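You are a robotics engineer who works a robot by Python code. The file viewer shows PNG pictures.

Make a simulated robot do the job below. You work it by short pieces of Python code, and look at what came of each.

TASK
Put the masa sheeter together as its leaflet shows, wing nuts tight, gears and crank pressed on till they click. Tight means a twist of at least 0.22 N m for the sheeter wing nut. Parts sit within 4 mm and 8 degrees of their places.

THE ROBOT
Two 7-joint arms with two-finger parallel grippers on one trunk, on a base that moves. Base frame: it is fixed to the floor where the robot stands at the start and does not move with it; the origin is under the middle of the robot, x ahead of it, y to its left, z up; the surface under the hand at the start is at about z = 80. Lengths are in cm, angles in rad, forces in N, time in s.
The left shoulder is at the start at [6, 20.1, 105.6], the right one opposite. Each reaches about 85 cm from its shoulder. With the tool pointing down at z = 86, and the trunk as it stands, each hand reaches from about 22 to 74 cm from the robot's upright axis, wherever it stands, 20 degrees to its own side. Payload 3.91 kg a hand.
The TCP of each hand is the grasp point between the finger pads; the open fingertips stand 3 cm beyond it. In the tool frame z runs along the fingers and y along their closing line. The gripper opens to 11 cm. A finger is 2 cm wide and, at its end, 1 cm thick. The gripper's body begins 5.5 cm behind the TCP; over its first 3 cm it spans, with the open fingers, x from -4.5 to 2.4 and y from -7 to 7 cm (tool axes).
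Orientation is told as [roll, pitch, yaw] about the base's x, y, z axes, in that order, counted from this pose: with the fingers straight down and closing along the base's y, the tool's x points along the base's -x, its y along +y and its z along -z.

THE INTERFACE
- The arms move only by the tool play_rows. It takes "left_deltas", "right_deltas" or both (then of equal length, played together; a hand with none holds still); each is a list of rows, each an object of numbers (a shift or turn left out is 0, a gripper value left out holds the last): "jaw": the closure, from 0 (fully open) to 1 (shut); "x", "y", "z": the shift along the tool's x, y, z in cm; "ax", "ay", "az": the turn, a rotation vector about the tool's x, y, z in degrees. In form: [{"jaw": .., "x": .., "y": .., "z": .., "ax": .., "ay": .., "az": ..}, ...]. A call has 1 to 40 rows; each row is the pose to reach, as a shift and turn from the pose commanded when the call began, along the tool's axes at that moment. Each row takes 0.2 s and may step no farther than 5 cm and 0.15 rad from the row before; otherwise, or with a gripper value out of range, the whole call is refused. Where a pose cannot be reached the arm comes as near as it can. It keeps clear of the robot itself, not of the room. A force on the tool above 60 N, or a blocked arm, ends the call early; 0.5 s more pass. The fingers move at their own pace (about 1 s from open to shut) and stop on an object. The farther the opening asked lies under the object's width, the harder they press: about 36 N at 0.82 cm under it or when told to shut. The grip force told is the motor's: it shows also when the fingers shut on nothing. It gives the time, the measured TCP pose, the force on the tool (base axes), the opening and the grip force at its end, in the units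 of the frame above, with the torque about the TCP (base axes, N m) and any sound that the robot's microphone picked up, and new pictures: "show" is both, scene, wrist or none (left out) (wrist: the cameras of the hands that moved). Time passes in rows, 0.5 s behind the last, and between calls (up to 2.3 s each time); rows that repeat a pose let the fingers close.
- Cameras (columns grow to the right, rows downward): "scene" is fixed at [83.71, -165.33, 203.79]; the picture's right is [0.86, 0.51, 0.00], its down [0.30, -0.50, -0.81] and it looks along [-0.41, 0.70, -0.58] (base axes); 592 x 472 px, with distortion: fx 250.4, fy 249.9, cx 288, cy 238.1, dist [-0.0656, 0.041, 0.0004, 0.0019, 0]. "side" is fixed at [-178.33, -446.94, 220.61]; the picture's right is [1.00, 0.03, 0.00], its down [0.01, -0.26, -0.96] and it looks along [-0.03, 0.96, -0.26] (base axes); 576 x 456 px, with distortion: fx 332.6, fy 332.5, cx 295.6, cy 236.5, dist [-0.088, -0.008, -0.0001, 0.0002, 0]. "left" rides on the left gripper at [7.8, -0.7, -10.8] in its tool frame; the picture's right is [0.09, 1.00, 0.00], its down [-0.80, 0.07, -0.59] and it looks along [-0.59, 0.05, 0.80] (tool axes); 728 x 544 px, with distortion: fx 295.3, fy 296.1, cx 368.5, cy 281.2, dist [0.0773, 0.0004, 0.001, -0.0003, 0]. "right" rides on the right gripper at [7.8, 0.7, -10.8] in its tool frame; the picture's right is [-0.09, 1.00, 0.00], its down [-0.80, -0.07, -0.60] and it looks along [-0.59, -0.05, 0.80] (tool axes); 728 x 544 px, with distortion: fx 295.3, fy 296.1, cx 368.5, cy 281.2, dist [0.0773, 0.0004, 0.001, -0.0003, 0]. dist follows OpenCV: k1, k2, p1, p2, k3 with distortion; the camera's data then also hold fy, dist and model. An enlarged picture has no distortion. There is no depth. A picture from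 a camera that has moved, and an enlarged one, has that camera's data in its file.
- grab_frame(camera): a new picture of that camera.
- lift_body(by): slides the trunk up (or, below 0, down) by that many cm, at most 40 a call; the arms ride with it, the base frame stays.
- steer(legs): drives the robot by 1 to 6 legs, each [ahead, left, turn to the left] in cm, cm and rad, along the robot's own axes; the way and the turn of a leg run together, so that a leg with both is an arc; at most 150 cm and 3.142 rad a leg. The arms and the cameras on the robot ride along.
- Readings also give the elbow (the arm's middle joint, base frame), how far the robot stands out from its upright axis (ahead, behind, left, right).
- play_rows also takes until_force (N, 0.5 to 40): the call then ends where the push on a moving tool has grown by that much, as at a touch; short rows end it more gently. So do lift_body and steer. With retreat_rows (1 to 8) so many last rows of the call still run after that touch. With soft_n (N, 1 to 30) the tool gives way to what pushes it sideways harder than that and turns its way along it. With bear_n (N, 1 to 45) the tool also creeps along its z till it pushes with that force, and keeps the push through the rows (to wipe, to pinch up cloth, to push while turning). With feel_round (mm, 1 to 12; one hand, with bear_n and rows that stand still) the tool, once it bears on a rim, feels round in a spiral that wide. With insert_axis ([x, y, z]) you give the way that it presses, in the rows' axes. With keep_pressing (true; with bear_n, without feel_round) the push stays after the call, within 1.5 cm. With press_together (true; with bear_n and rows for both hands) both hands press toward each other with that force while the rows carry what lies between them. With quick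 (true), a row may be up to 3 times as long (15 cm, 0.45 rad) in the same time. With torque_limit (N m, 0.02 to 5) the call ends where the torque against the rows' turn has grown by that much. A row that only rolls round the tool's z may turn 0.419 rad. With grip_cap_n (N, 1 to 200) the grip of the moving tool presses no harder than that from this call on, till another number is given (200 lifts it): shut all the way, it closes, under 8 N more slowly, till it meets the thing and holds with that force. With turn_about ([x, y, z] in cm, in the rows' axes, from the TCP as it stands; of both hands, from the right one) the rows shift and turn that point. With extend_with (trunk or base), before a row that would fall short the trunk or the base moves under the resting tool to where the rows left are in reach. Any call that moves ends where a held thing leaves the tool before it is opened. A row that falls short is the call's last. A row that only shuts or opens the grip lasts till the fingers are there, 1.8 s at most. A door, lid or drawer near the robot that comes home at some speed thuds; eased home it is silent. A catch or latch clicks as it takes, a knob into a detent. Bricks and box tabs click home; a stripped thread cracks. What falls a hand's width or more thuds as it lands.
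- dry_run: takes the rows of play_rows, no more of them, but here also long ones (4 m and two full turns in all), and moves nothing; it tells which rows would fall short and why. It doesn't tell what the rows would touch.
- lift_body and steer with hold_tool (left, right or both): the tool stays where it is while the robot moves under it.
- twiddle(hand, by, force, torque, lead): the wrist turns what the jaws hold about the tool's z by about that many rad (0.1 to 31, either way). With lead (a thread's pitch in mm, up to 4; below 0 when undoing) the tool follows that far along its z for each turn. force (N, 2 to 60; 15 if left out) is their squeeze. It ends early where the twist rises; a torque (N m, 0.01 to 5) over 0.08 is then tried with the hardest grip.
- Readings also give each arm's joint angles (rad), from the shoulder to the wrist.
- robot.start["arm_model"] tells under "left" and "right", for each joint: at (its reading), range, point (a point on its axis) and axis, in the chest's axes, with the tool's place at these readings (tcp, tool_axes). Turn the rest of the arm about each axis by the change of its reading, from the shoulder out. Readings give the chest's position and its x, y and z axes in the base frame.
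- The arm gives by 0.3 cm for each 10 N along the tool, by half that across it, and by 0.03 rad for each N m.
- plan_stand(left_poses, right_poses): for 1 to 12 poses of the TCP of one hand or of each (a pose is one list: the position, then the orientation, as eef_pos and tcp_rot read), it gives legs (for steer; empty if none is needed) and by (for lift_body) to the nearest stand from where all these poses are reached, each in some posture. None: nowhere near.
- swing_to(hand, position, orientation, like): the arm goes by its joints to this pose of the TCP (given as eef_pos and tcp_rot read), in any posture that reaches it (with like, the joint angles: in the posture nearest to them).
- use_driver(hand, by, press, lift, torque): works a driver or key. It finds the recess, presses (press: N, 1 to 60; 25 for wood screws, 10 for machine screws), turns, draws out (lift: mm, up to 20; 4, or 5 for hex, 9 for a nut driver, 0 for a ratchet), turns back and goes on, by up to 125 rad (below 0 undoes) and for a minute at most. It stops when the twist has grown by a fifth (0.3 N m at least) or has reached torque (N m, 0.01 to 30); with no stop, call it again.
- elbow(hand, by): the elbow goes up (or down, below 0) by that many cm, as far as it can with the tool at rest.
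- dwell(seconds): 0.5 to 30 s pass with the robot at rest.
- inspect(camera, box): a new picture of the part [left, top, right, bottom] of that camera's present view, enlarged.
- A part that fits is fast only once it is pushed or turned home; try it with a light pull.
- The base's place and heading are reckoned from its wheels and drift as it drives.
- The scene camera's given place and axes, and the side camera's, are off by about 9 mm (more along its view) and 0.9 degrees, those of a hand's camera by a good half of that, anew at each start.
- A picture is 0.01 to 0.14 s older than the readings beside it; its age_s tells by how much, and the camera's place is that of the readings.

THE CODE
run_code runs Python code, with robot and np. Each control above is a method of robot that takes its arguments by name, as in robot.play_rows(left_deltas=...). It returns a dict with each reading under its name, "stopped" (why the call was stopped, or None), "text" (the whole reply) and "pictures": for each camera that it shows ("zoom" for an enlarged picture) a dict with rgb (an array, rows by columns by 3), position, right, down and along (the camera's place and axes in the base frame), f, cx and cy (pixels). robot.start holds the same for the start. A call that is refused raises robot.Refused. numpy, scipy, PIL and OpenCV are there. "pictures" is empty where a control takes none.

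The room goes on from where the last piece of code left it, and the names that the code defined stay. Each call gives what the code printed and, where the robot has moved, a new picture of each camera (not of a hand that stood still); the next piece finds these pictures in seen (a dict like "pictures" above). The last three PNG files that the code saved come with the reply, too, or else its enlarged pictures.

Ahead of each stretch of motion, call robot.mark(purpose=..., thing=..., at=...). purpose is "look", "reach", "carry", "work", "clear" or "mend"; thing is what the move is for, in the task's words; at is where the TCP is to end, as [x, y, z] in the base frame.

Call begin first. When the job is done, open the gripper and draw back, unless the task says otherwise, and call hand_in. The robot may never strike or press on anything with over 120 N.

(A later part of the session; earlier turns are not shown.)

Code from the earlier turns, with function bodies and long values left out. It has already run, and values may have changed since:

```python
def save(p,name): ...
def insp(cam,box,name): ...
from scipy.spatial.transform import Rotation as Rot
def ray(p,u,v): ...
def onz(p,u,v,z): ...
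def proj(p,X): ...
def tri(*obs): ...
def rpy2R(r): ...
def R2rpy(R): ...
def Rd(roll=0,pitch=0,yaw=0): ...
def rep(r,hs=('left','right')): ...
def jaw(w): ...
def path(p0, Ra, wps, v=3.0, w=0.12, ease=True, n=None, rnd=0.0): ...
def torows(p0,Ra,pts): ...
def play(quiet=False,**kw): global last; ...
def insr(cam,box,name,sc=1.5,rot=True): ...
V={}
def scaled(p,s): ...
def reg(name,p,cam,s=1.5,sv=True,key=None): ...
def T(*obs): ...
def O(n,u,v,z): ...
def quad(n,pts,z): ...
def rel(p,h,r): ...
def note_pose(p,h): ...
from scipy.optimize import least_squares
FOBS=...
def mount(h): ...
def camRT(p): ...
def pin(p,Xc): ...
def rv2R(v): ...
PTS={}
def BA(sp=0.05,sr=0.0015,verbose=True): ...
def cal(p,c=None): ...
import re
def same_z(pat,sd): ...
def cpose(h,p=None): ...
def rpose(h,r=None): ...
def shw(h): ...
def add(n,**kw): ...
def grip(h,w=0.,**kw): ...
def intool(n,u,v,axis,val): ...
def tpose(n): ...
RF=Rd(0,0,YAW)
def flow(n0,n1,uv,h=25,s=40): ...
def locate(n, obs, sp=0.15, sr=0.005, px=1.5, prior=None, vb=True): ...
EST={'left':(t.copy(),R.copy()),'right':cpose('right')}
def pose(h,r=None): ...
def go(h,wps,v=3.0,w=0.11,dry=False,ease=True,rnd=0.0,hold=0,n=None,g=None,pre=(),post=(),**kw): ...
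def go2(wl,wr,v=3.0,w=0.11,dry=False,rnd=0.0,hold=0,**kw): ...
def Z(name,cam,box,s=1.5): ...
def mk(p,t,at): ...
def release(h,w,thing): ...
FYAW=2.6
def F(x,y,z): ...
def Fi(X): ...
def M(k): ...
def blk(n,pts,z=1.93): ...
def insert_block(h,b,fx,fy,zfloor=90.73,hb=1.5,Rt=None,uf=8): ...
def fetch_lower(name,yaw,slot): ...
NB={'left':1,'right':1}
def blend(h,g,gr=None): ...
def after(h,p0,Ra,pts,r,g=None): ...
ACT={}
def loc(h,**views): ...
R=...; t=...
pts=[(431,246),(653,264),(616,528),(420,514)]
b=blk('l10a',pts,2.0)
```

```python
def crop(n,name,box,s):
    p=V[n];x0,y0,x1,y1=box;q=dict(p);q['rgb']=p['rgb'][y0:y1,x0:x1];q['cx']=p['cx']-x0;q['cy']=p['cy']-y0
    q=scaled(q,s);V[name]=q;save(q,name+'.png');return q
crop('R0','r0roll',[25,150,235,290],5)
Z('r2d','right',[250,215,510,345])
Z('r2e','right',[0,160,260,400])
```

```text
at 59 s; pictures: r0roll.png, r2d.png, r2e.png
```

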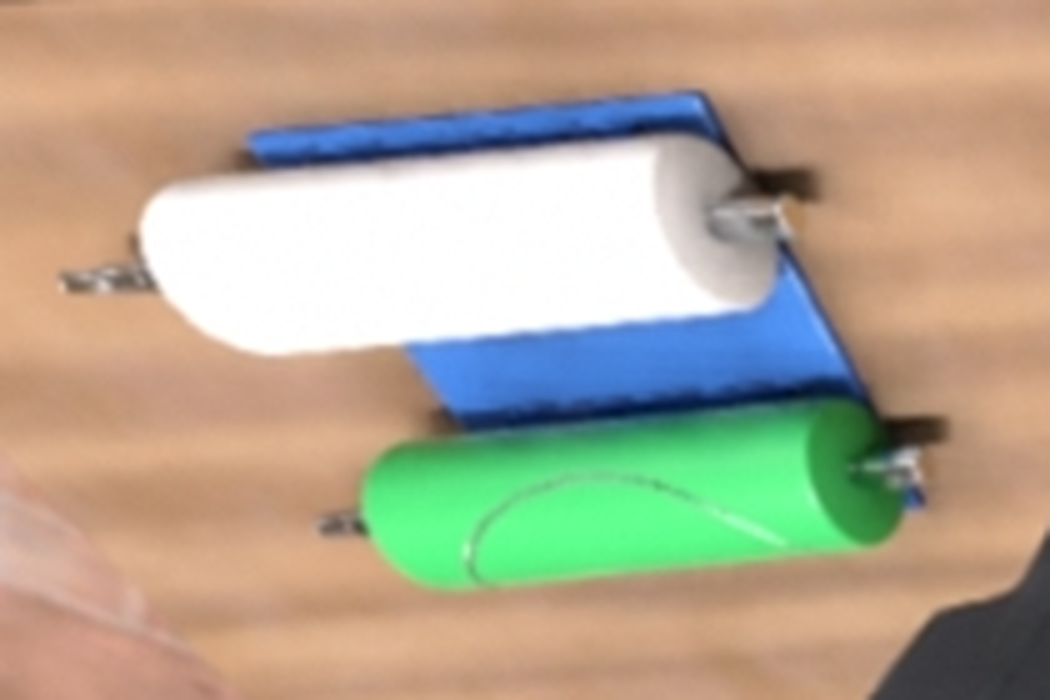

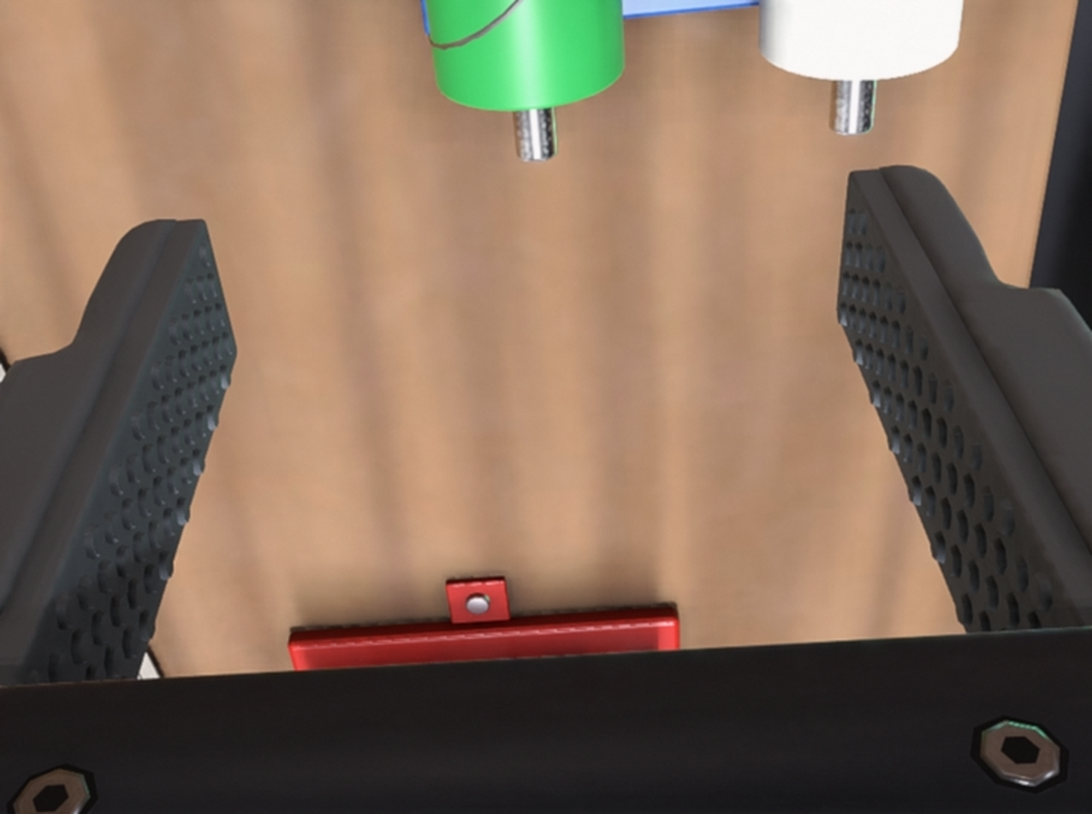

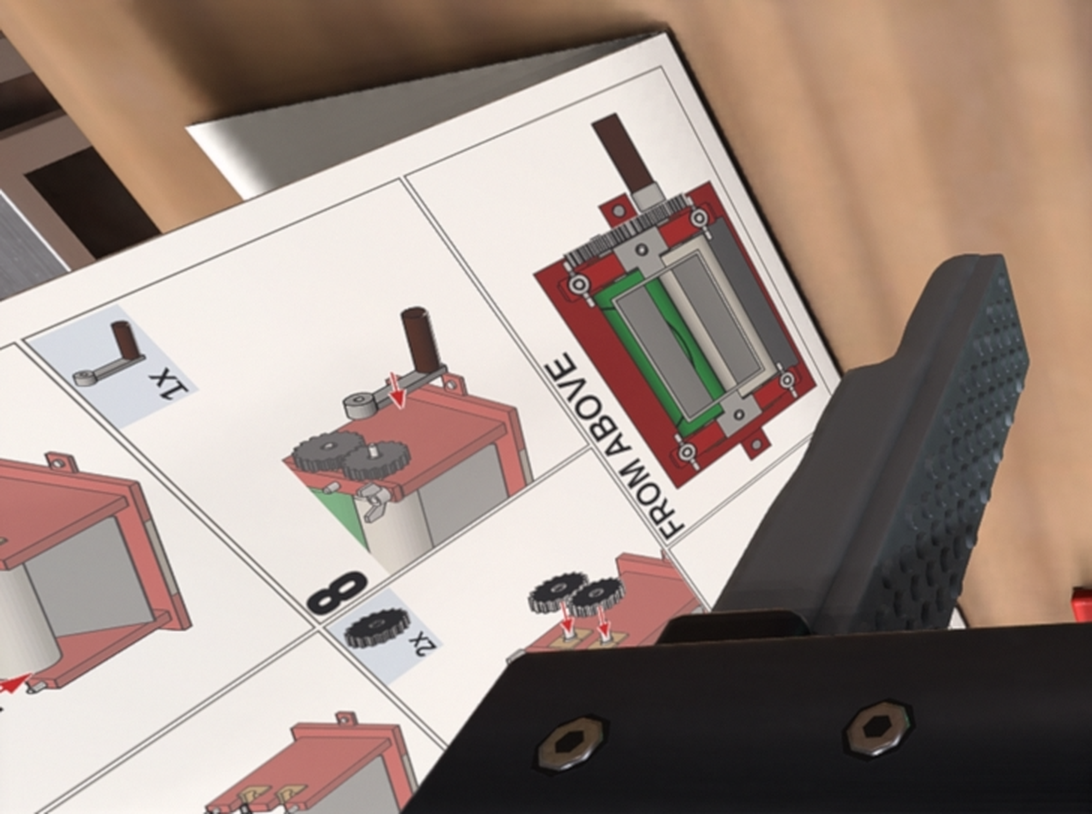

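```python
FOBS+= [('r2d',204,220,1,-1),('r2d',237,351,-1,-1),('r2d',849,171,1,1),('r2d',837,318,-1,1)]
add('l8a',Ro3=(516,195),Ri3=(637,203),Ro4=(502,421),Ri4=(612,429),sRB=(526,772),boltR=(387,37))
add('l8c',Li3=(975,503),Lo3=(1036,510),Li4=(886,624),Lo4=(941,629),Li5=(812,718),Lo5=(862,723))
add('l9b',boltR=(279,443),Ri2=(542,583),chRF=(560,41))
add('l9c',Li1=(964,306),Lo1=(1039,310),Li2=(841,466),Lo2=(910,473),Li3=(753,580),Lo3=(814,585),chLF=(603,119),peg1=(846,558),peg2=(1032,574),hopH1=(400,719))
add('l9a',Ro4=(461,568),Ri4=(570,575),Ro5=(449,715),Ri5=(549,722))
add('r2c',boltR=(502,453))
s=BA(sp=.08,sr=.003)
def cylres(c,ax,r,hl,side,ends):
    res=[]
    for n,u,v in side:
        o,d=ray(cal(n),u,v);nn=np.cross(d,ax);nn/=np.linalg.norm(nn);res.append((abs((c-o)@nn)-r)/(.03 if n!='r0roll' else .1))
    for n,u,v,sg in ends:
        o,d=ray(cal(n),u,v);e=c+ax*hl*sg
        a=np.cross(ax,[0,0,1.]);a/=np.linalg.norm(a);b=np.cross(a,ax)
        th=np.linspace(0,np.pi,361) if n!='r0roll' else np.linspace(0,2*np.pi,721)
        P=e+r*(np.cos(th)[:,None]*a+np.sin(th)[:,None]*b)-o
        D=np.linalg.norm(P-(P@d)[:,None]*d,axis=1);res.append(D.min()/(.03 if n!='r0roll' else .1))
    return res
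G=([('r2a',243,115),('r2b',160,470),('r2b',451,0),('r2b',468,455),('r2a',463,92),('r0roll',420,441),('r0roll',830,398),('r0roll',460,590),('r0roll',860,546)],
   [('r2a',350,87,-1),('r2a',420,80,-1),('r2b',310,536,1),('r2b',200,517,1),('r2b',420,508,1),('r0roll',808,440,1),('r0roll',361,500,-1)])
W=([('r2a',620,70),('r2a',608,675),('r2a',859,40),('r2a',784,675),('r0roll',200,178),('r0roll',660,137),('r0roll',290,354),('r0roll',735,312)],
   [('r2a',740,39,-1),('r2a',680,49,-1),('r2b',840,486,1),('r2b',740,473,1),('r2b',950,468,1),('r0roll',654,185,1),('r0roll',140,228,-1)])
def axy(y): return np.array([-np.sin(y),np.cos(y),0])
for nm,D,x0 in(('green',G,[53,-44.5]),('white',W,[44,-45])):
    s=least_squares(lambda x:cylres(x[:3],axy(x[3]),x[4],x[5],*D),[*x0,83.3,.05,2.5,7.3],diff_step=1e-4)
    print(nm,s.x[:3],np.degrees(s.x[3]),s.x[4:],np.round(s.fun,1))
```

```text
left [ 0.41 -0.47 -0.65] [-0.17 -0.22 -0.53] sd [0.03 0.05 0.1 ] [0.11 0.09 0.09]
right [-0.39 -0.1   0.28] [ 0.19  0.12 -0.49] sd [0.06 0.07 0.1 ] [0.21 0.2  0.13]
finger [0.96 0.09 3.  ] cost 87.21479278018433 349
left [ 33.93  28.98 128.22] [ 0.08  0.01 -0.05] [ 0.08  0.02 -0.06]
left [ 45.46 -13.83 108.38] [ 0.03 -0.03 -0.03] [0.08 0.04 0.02]
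left [45.54 26.21 95.  ] [-0.09 -0.05  0.02] [ 0.03 -0.02  0.1 ]
left [ 45.96  26.22 103.9 ] [-0.03  0.04 -0.01] [-0.15  0.09 -0.02]
left [ 49.98   3.35 108.51] [ 0.02 -0.04  0.04] [-0.08 -0.1   0.01]
left [ 50.58 -13.59 108.45] [ 0.05  0.   -0.03] [-0.05 -0.1  -0.13]
right [ 29.44  -6.44 129.73] [-0.06  0.07  0.05] [0.06 0.06 0.09]
right [ 52.56 -51.91 116.72] [-0.01  0.    0.  ] [0.02 0.02 0.02]
  big Lo2 r0f [-3.02 -0.58]
  big Lfloor3 r0f [ 2.71 -0.24]
  big nut4 l3b [ 2.19 -0.84]
green [ 53.3  -46.19  83.13] 2.356063870690818 [2.57 7.27] [-0.6  1.3  0.4  0.3 -0.4 -1.3  0.4  1.5 -0.7  0.1  0.1  1.7  2.3  0.2  0.6  0.7]
white [ 44.53 -46.55  83.17] 2.686925438780382 [2.57 7.27] [ 0.2 -0.6  0.8 -0.1 -0.1 -0.2  0.7  0.7  0.2  0.2  0.4  0.3  1.1  1.3  0.3]
at 59 s; pictures: none, as the robot has not moved
```

```python
V['l1a']['tcp']=cpose('left',V['l1a'])
for uv in[(277,90),(200,180),(100,297),(0,415),(305,278),(230,410),(140,575),(50,742)]: print(uv,intool('l1a',*uv,1,-5.58))
print('outer profile')
for uv in[(401,239),(370,237),(340,245),(325,265),(305,330),(298,385),(245,391),(215,510),(140,730)]: print(uv,intool('l10a',*uv,0,0.97))
RR=Rd(0,0,92.5)
RT=rv2R(np.radians(-45)*axy(np.radians(2.6)))@Rd(0,0,92.6);print(RT[:,2])
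g=np.array([53.3,-46.45,85.15])
d=go('right',[([53.3,-46.45,92],RR),(g,RR),(g+[0,0,12],RR),(F(2.65,-15,103),RR),(F(2.65,-.25,101),RR),(F(2.65,-.25,94.2),RR)],v=10,w=.5,dry=True)
ax=F(-2.65,-.25,92.2)
d=go('right',[([44.5,-46.8,92],RR),([44.5,-46.8,85.1],RR),([44.5,-46.8,98],RR),(F(-4,-15,103),RT),(ax-2*RT[:,2]+[0,0,6],RT),(ax-2*RT[:,2],RT)],v=10,w=.5,dry=True)
```

```text
(277, 90) [ 0.94 -5.58  3.  ]
(200, 180) [ 1.12 -5.58  1.18]
(100, 297) [ 1.29 -5.58 -0.7 ]
(0, 415) [ 1.43 -5.58 -2.2 ]
(305, 278) [-0.94 -5.58  3.03]
(230, 410) [-0.91 -5.58  0.98]
(140, 575) [-0.91 -5.58 -1.01]
(50, 742) [-0.93 -5.58 -2.63]
outer profile
(401, 239) [ 0.97 -1.42  3.01]
(370, 237) [ 0.97 -1.73  3.  ]
(340, 245) [ 0.97 -2.01  2.78]
(325, 265) [ 0.97 -2.1   2.36]
(305, 330) [ 0.97 -2.12  1.14]
(298, 385) [ 0.97 -2.05  0.24]
(245, 391) [ 0.97 -2.48  0.08]
(215, 510) [ 0.97 -2.43 -1.57]
(140, 730) [ 0.97 -2.48 -3.91]
[ 0.71  0.03 -0.71]
11 every row is in reach
11 every row is in reach
at 59 s; pictures: scene, side
```

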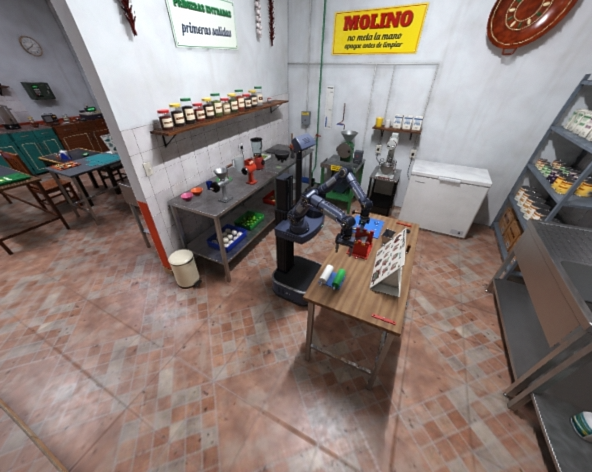

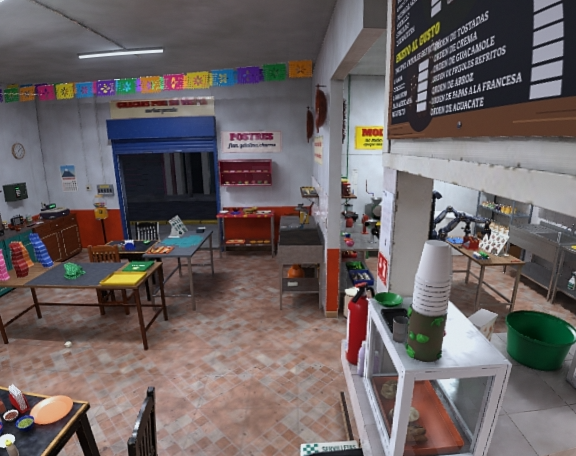

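```python
release('left',4.4,'lower bearing block')
def ydir(a): return axy(np.radians(a))
u1=np.array([43.28,19.47,0])+1.58*ydir(11.2)
t=EST['left'][0];blend('right',.5,.5)
gR=np.array([53.31,-46.45,85.15])
mk('reach','green roller',gR)
r=go2([([t[0],t[1],100],RF),([47,15,99.5],Rd(0,0,-45)),([u1[0],u1[1],91],Rd(0,0,-78.8))],[([53.31,-46.45,93],Rd(0,0,92.4),7.0),(gR,Rd(0,0,92.4))],v=3.2,w=.14,rnd=.8)
print(EST['left'][0],EST['right'][0])
```

```text
t 64.8 stopped: None
  left [42.9  21.03 90.91] rpy [  0.23   0.06 -78.61] F [-0.6, 0.0, 0.5] M [-0.01, -0.01, -0.01] w 4.45 g 0.1 q [ 0.06  0.5   0.11  1.93 -0.58  0.81 -0.91]
  right [ 53.32 -46.49  85.29] rpy [ 0.06 -0.17 92.02] F [-0.2, 0.0, -0.1] M [-0.04, 0.01, -0.01] w 6.99 g 0.0 q [ 0.44  0.83 -0.08  1.19 -0.3   0.98 -1.94]
  | left joints allow a turn about the tool's z of: [2.443, -5.236]
  | right joints allow a turn about the tool's z of: [5.585, -1.222]
[42.92 21.05 90.96] [ 53.33 -46.46  85.22]
at 65 s; pictures: scene, right, left, side
```

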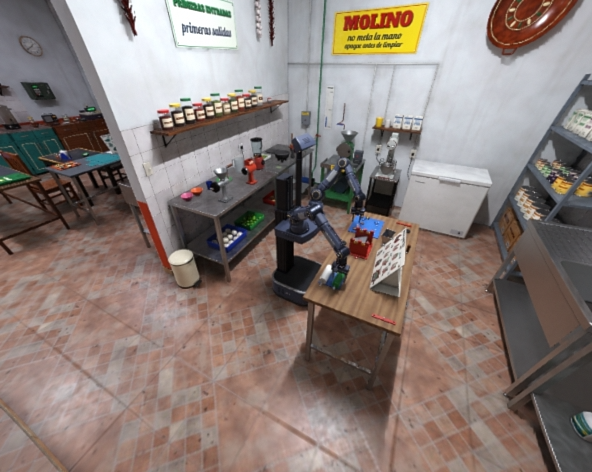

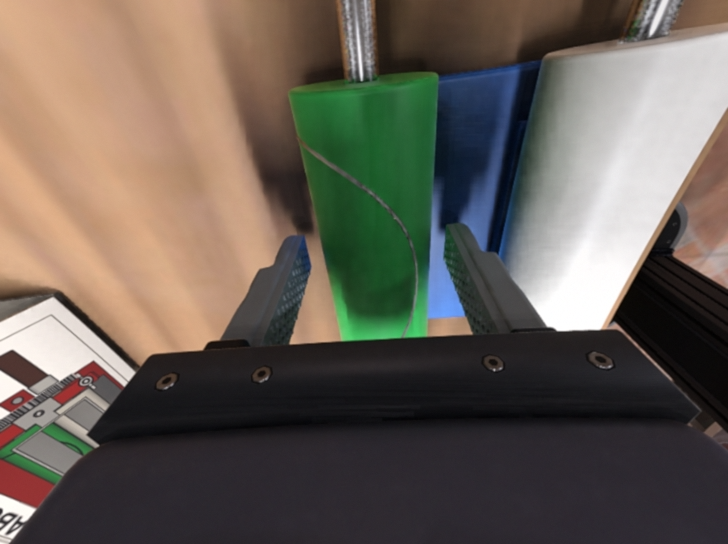

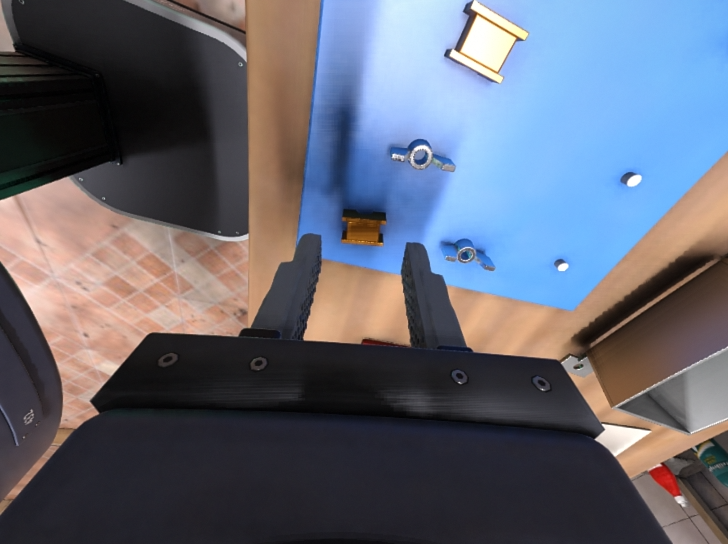

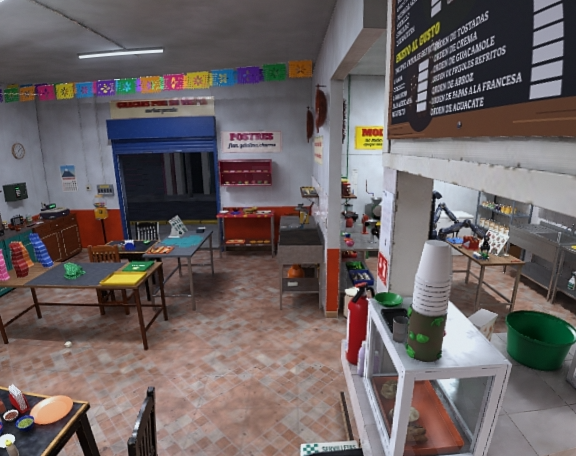

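```python
r=grip('right',0)
RRF=Rd(0,0,92.6)
t=EST['right'][0];hv=F(2.65,-.25,98.9);mk('carry','green roller',F(2.65,-.25,94.3))
r=go('right',[(t+[0,0,5],RRF),([56,-32,101],RRF),(F(2.65,-1.5,102),RRF),(hv,RRF)],v=2.8,rnd=.9)
```

```text
t 66.2 stopped: None
  right [ 53.28 -46.46  85.28] rpy [ 0.11  0.23 92.13] F [-0.3, 0.4, -0.6] M [-0.27, -0.07, 0.0] w 5.14 g 35.7 q [ 0.43  0.83 -0.08  1.2  -0.3   0.97 -1.94]
  | right joints allow a turn about the tool's z of: [5.585, -1.222]
t 71.8 stopped: None
  right [57.86 -4.04 98.76] rpy [-0.06 -0.06 92.53] F [-0.2, -1.2, -5.0] M [-0.01, 0.03, 0.0] w 5.14 g 35.6 q [-0.37  0.92 -0.01  1.08 -0.33  1.28 -1.14]
  | right joints allow a turn about the tool's z of: [4.712, -2.094]
  est [57.96 -4.11 98.78] [-0.03  0.   92.6 ]
at 72 s; pictures: scene, right, side
```

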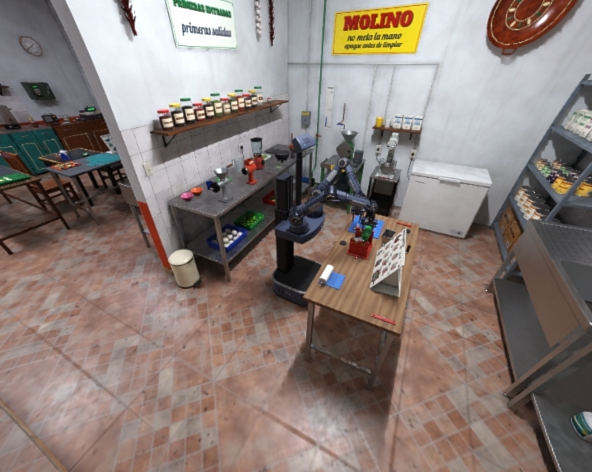

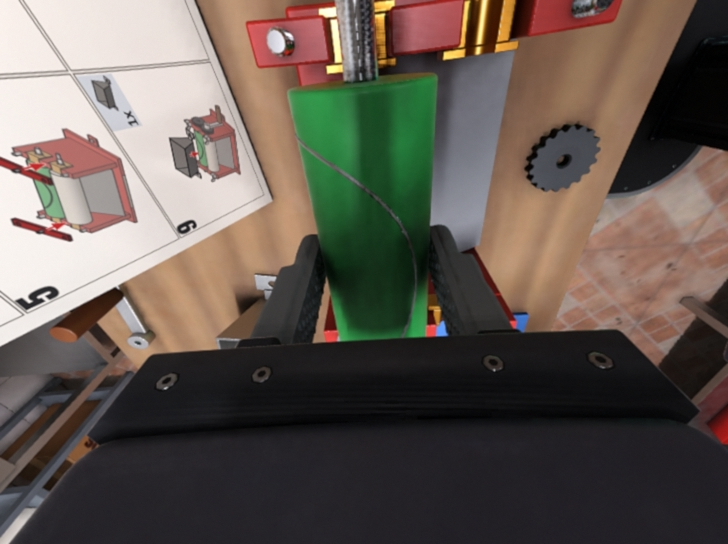

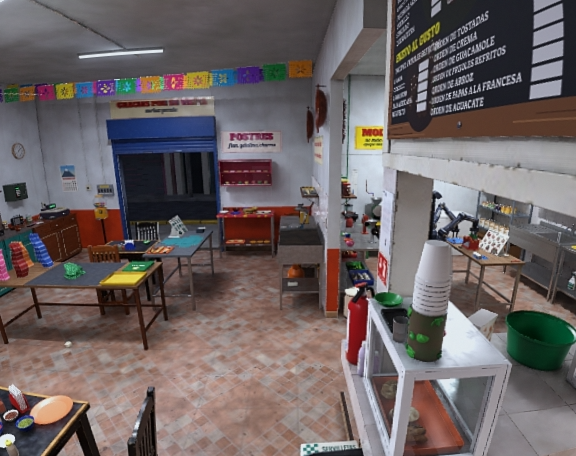

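```python
Z('r3a','right',[235,0,455,130]);Z('r3b','right',[430,0,660,200]);Z('r3c','right',[290,220,530,350])
print(proj(cal('r3a'),[M(k) for k in('Ri6','Ro6','Ri5','Ro5','Ri4','Ro4','sRB')]))
print(proj(cal('r3b'),[M(k) for k in('Ri3','Ro3','Ri2','Ri1')]))
print(proj(cal('r3c'),[M(k) for k in('Li1','Li2','Li3','Li4','Li5')]))
```

```text
[[114.89 316.26]
 [ 67.16 118.34]
 [467.37 281.61]
 [441.8   78.91]
 [777.02 251.16]
 [771.41  44.22]
 [207.83 199.12]]
[[210.14 174.65]
 [223.87  -4.51]
 [483.94 147.73]
 [810.13 115.67]]
[[1032.87  576.03]
 [ 837.2   586.43]
 [ 671.31  595.25]
 [ 499.88  604.37]
 [ 338.03  612.97]]
at 72 s; pictures: r3a.png, r3b.png, r3c.png
```

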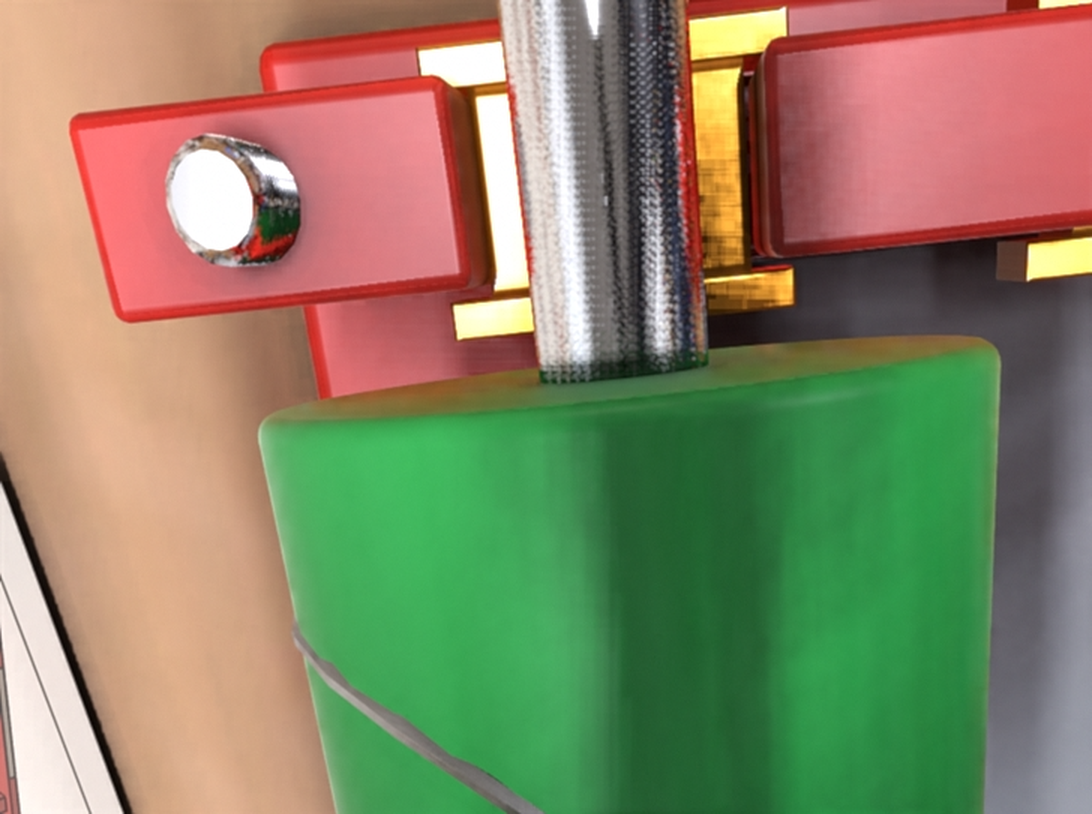

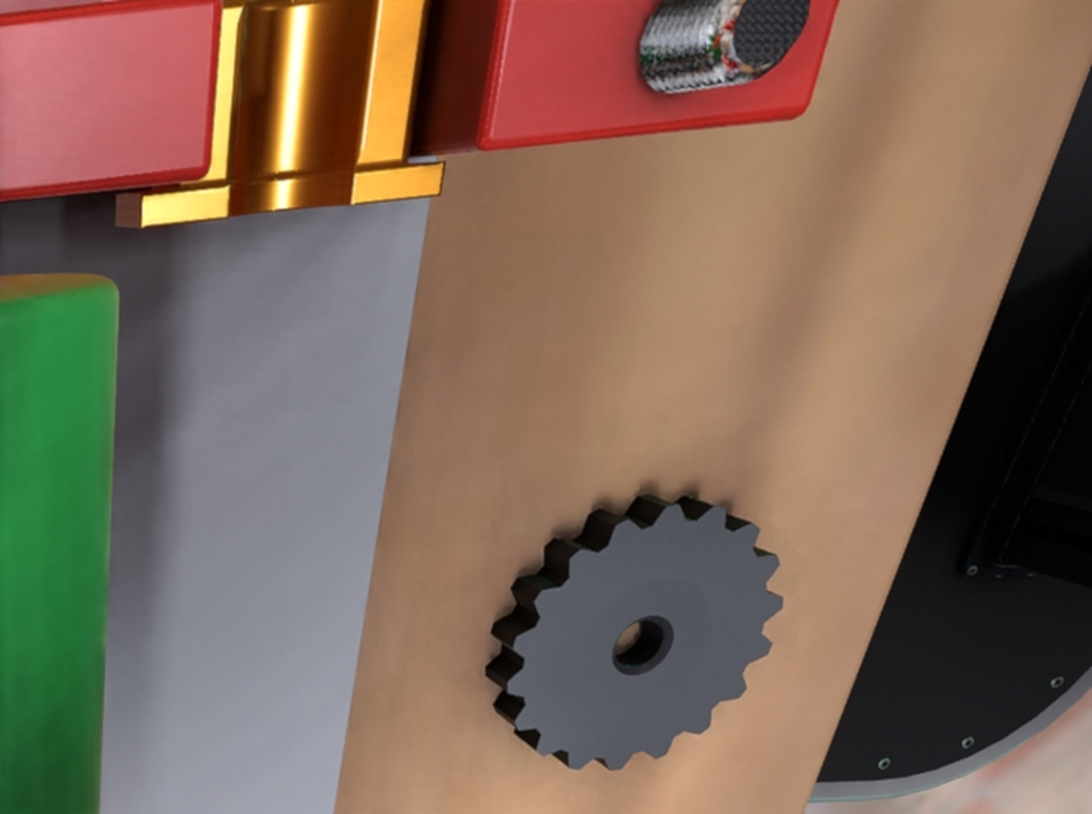

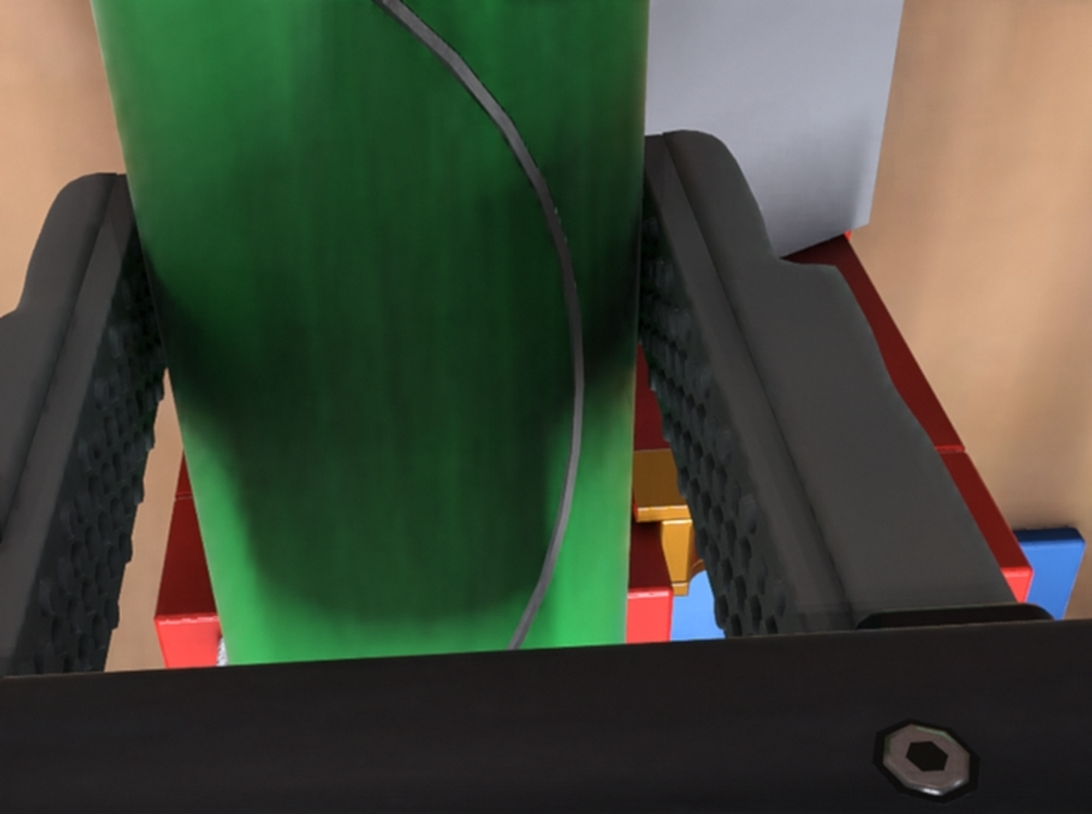

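```python
t,R=loc('right',r3a=dict(Ri6=(121,318),Ro6=(74,118),Ri5=(467,284),Ro5=(441,80),Ri4=(777,252),Ro4=(772,42),sRB=(210,200)),r3b=dict(Ri3=(206,178),Ri2=(483,147),Ri1=(804,115)),r3c=dict(Li1=(1031,568),Li3=(670,589),Li6=(157,618)))
def fitheld(side,ends,c0,r=2.59):
    def f(x):
        ax=rv2R([x[4],0,x[3]])@np.array([0,1.,0]);ax=rv2R([0,0,np.radians(FYAW)])@ax
        return cylres(F(*x[:3]),ax,r,0.,side,ends)+[(x[2]-c0[2])/.1,x[3]/.02,x[4]/.02]
    s=least_squares(f,[*c0,1e-3,1e-3],diff_step=1e-3)
    print('end centre (frame)',s.x[:3],'yaw,tilt',np.degrees(s.x[3:]),np.round(s.fun,1));return s.x
x=fitheld([('r3a',262,445),('r3a',336,810),('r3a',1000,370),('r3a',984,810),('r3c',92,2),('r3c',229,660),('r3c',650,2),('r3c',626,640)],[('r3a',600,407,1),('r3a',400,421,1),('r3a',850,375,1)],[2.6,-7.2,t[2]-2.1])
for uv in[(540,378),(708,364)]: print(Fi(O('r3a',*uv,x[2])))
for uv in[(455,339),(794,305),(417,49),(787,8)]: print(Fi(O('r3a',*uv,92.23)))
print('gear',O('r3b',643,645,81.0),T(('r3b',643,645),('r0f',531,129)))
```

```text
corr [ 0.01 -0.04  0.09] [ 0.15  0.02 -0.07] res px [-2.2 -1.2 -2.8  2.2  2.  -2.2  2.5  0.4 -0.2 -0.9 -1.   3.5  1.6  0.9  2.2 -3.7 -2.7  0.2  0.6 -0.2 -0.   1.3  1.2 -0.1 -2.5 -1. ] 
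 tool [57.99 -4.13 98.82] [-0.1  -0.07 92.63]
 in frame [ 2.57 -0.19 98.82]
end centre (frame) [ 2.61 -7.25 96.69] yaw,tilt [0.38 0.3 ] [-0.3  0.2 -0.3 -0.1 -0.1  0.1 -0.   0.2  0.3  0.2  0.3 -0.3  0.3  0.3]
[ 3.21 -7.28 96.69]
[ 2.03 -7.27 96.69]
[ 4.31 -7.42 92.23]
[ 1.12 -7.42 92.23]
[ 4.3  -9.49 92.23]
[ 1.12 -9.49 92.23]
gear [41.07 -3.63 81.  ] (array([41.16, -3.67, 81.14]), array([0., 0.]))
at 72 s; pictures: none, as the robot has not moved
```

```python
t,Rc=EST['right'];Rn=rv2R([0,0,np.radians(-.25)])@Rc
p1=t+(F(.08,-.02,0)-F(0,0,0))+[0,0,-.4]
r=go('right',[(p1,Rn),(p1+[0,0,-4.3],Rn)],v=.45,ease=False,until_force=7)
Z('r4a','right',[235,0,455,130])
```

```text
t 74.3 stopped: None
  right [58.08 -4.13 94.32] rpy [-0.17  0.29 92.53] F [-0.1, -0.5, -1.7] M [-0.18, -0.02, -0.02] w 5.14 g 35.4 q [-0.35  0.97 -0.02  1.13 -0.34  1.18 -1.12]
  | right joints allow a turn about the tool's z of: [4.712, -2.094]
  est [58.07 -4.15 94.12] [-0.03  0.   92.35]
at 74 s; pictures: scene, right, side, r4a.png
```

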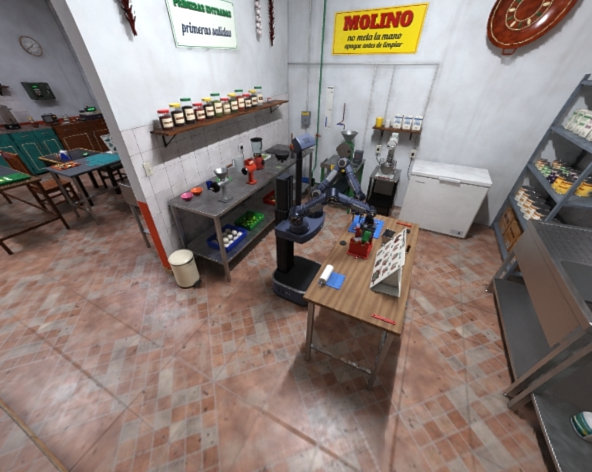

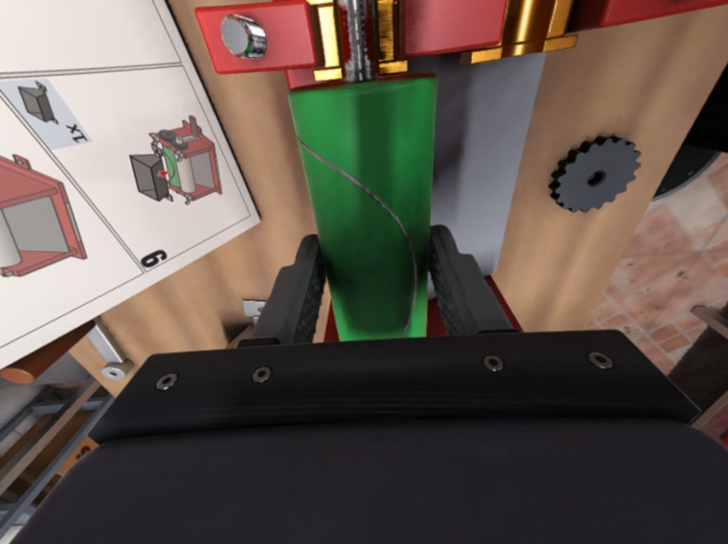

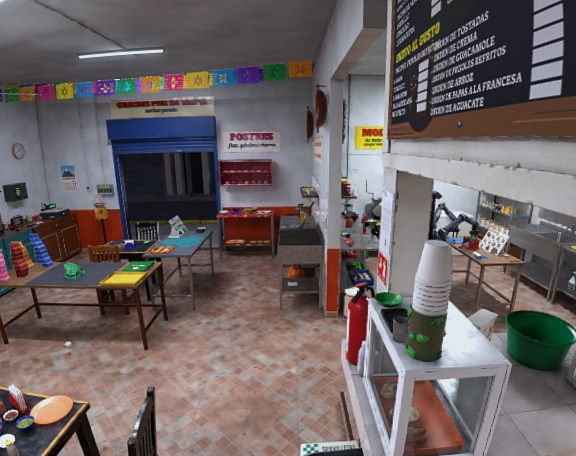

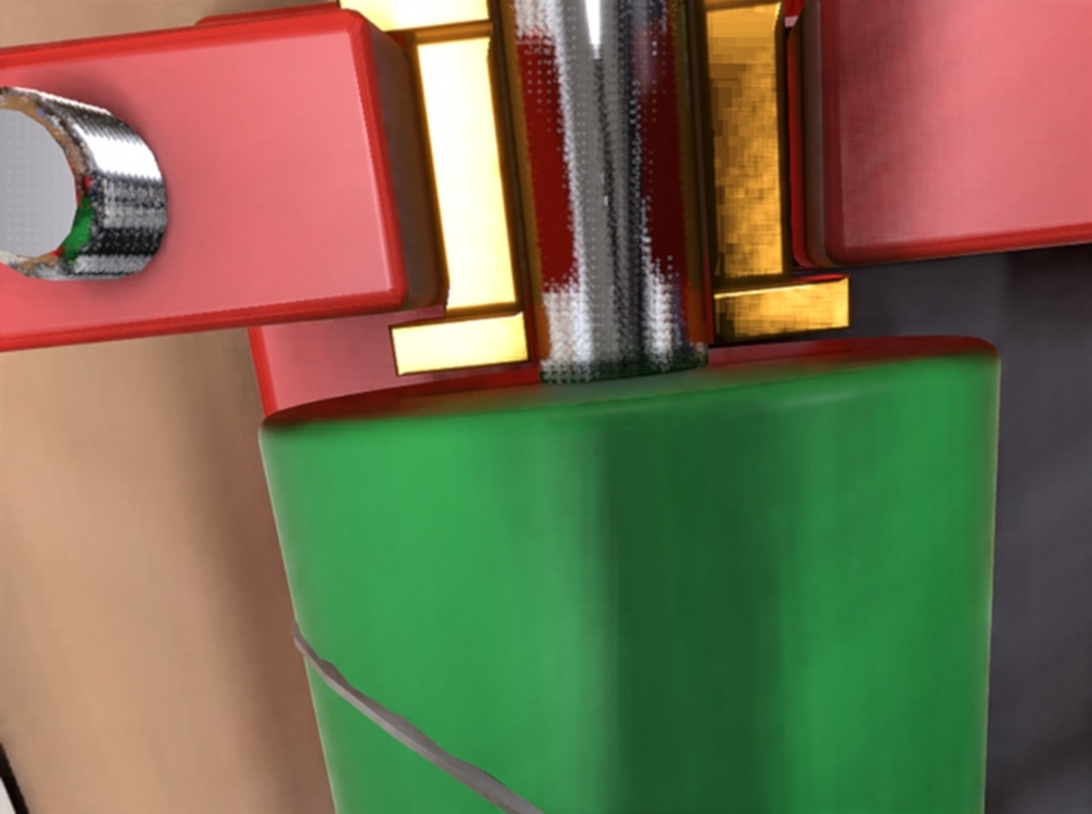

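```python
release('right',7.0,'green roller')
t=EST['right'][0];gW=np.array([44.54,-46.8,85.35]);mk('reach','white roller',gW)
r=go('right',[(t+[0,0,6.5],RRF),([51,-28,100],RRF),(gW+[0,0,7],RRF),(gW,RRF)],v=3.4,rnd=.8)
assert r['stopped'] is None
Z('r5a','right',[235,0,515,345])
```

```text
t 80.0 stopped: None
  right [ 44.4  -46.83  85.39] rpy [-0.06  0.11 92.59] F [0.1, 0.6, 0.2] M [0.02, 0.0, -0.04] w 7.03 g 0.1 q [ 0.47  0.63 -0.15  1.54 -0.29  0.79 -2.02]
  | right joints allow a turn about the tool's z of: [5.934, -1.396]
  est [ 44.44 -46.82  85.35] [-0.    0.04 92.61]
at 80 s; pictures: scene, right, side, r5a.png
```

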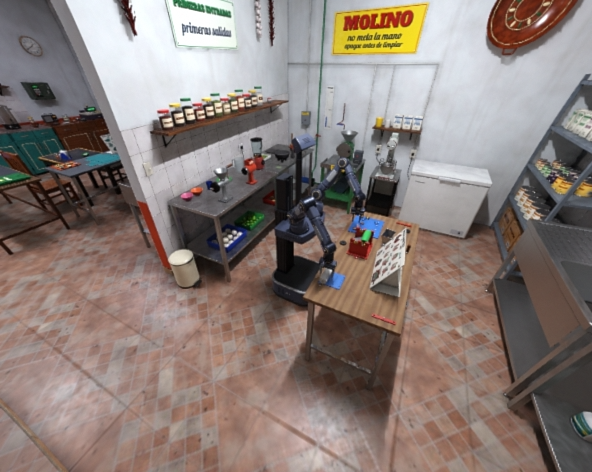

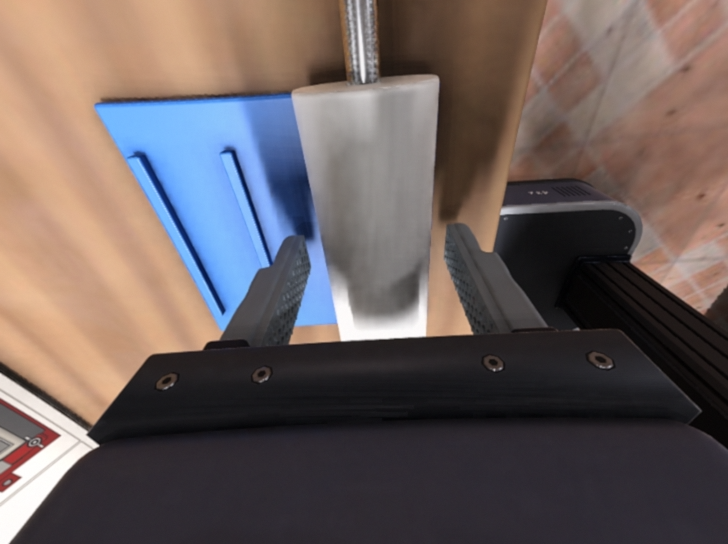

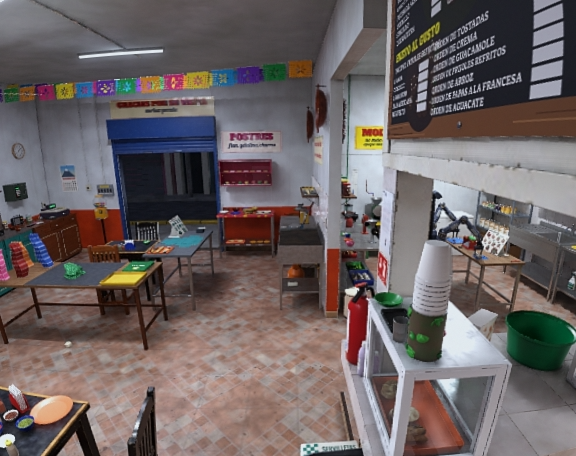

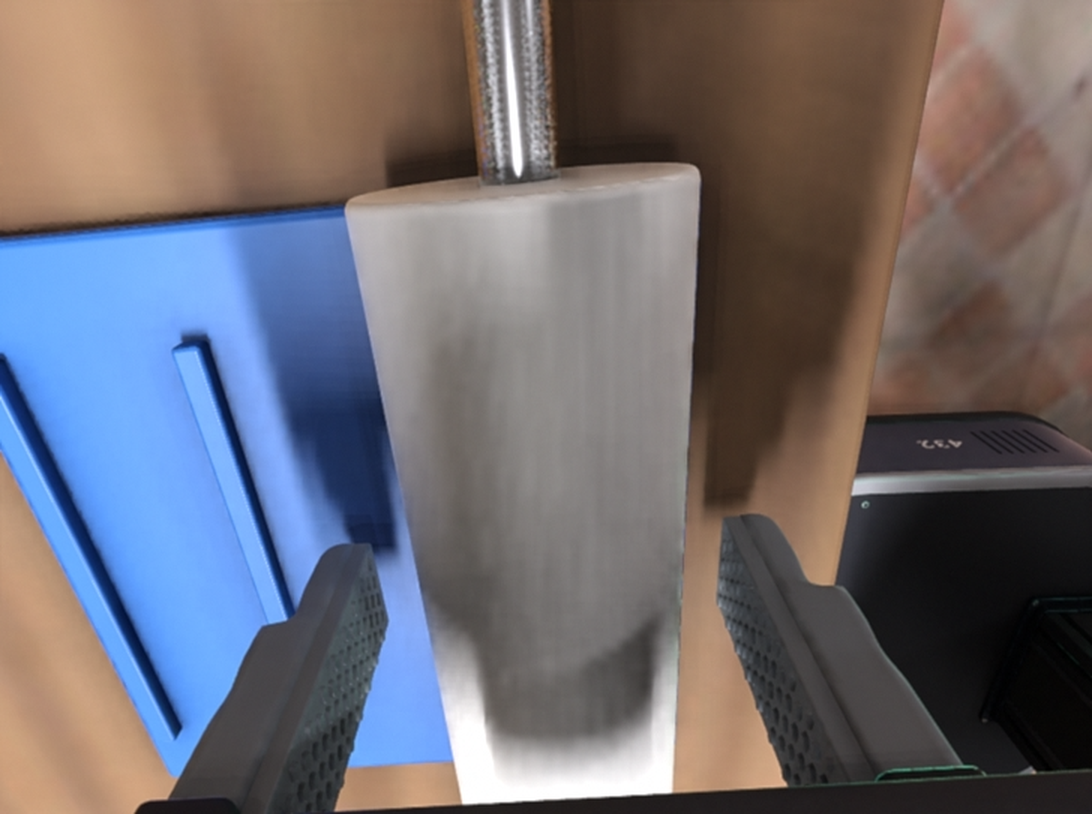

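```python
r=grip('right',0)
RT=rv2R(np.radians(-46)*ydir(2.6))@RRF
def tc(ax,R=RT,d=2.22): return np.array(ax)-d*R[:,2]
t=EST['right'][0];mk('carry','white roller',tc(F(-2.65,-.25,92.2)))
Rm=rv2R(np.radians(-32)*ydir(2.6))@RRF
r=go('right',[(t+[0,0,5],RRF),(tc([49,-31,99],Rm),Rm),(tc(F(-2.7,-1.5,100)),RT),(tc(F(-2.7,-.25,96.8)),RT)],v=2.8,rnd=.9)
Z('r6a','right',[200,0,480,170]);Z('r6b','right',[0,0,300,240]);Z('r6c','right',[170,190,450,350])
```

```text
t 81.3 stopped: None
  right [ 44.44 -46.74  85.45] rpy [ 0.06  0.   92.59] F [-3.8, 0.3, 1.5] M [0.11, 0.04, 0.06] w 5.1 g 35.7 q [ 0.47  0.63 -0.15  1.55 -0.29  0.79 -2.01]
  | right joints allow a turn about the tool's z of: [5.934, -1.396]
t 83.6 stopped: stopped in row 10 (right hand): the held thing left the tool; the commanded pose is now the measured one
  right [ 46.93 -35.25  98.09] rpy [-23.32   0.17  92.42] F [0.0, 0.1, -0.1] M [-0.05, 0.01, -0.01] w 0.0 g 19.0 q [ 0.26  0.24 -0.06  1.9  -0.3   0.52 -1.77]
  | right joints allow a turn about the tool's z of: [5.934, -1.396]
  | stopped in row 10 (right hand): the held thing left the tool; the commanded pose is now the measured one
  est [ 47.   -35.23  98.07] [-23.4    0.17  92.41]
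at 84 s; pictures: scene, right, side, r6a.png, r6b.png, r6c.png
```

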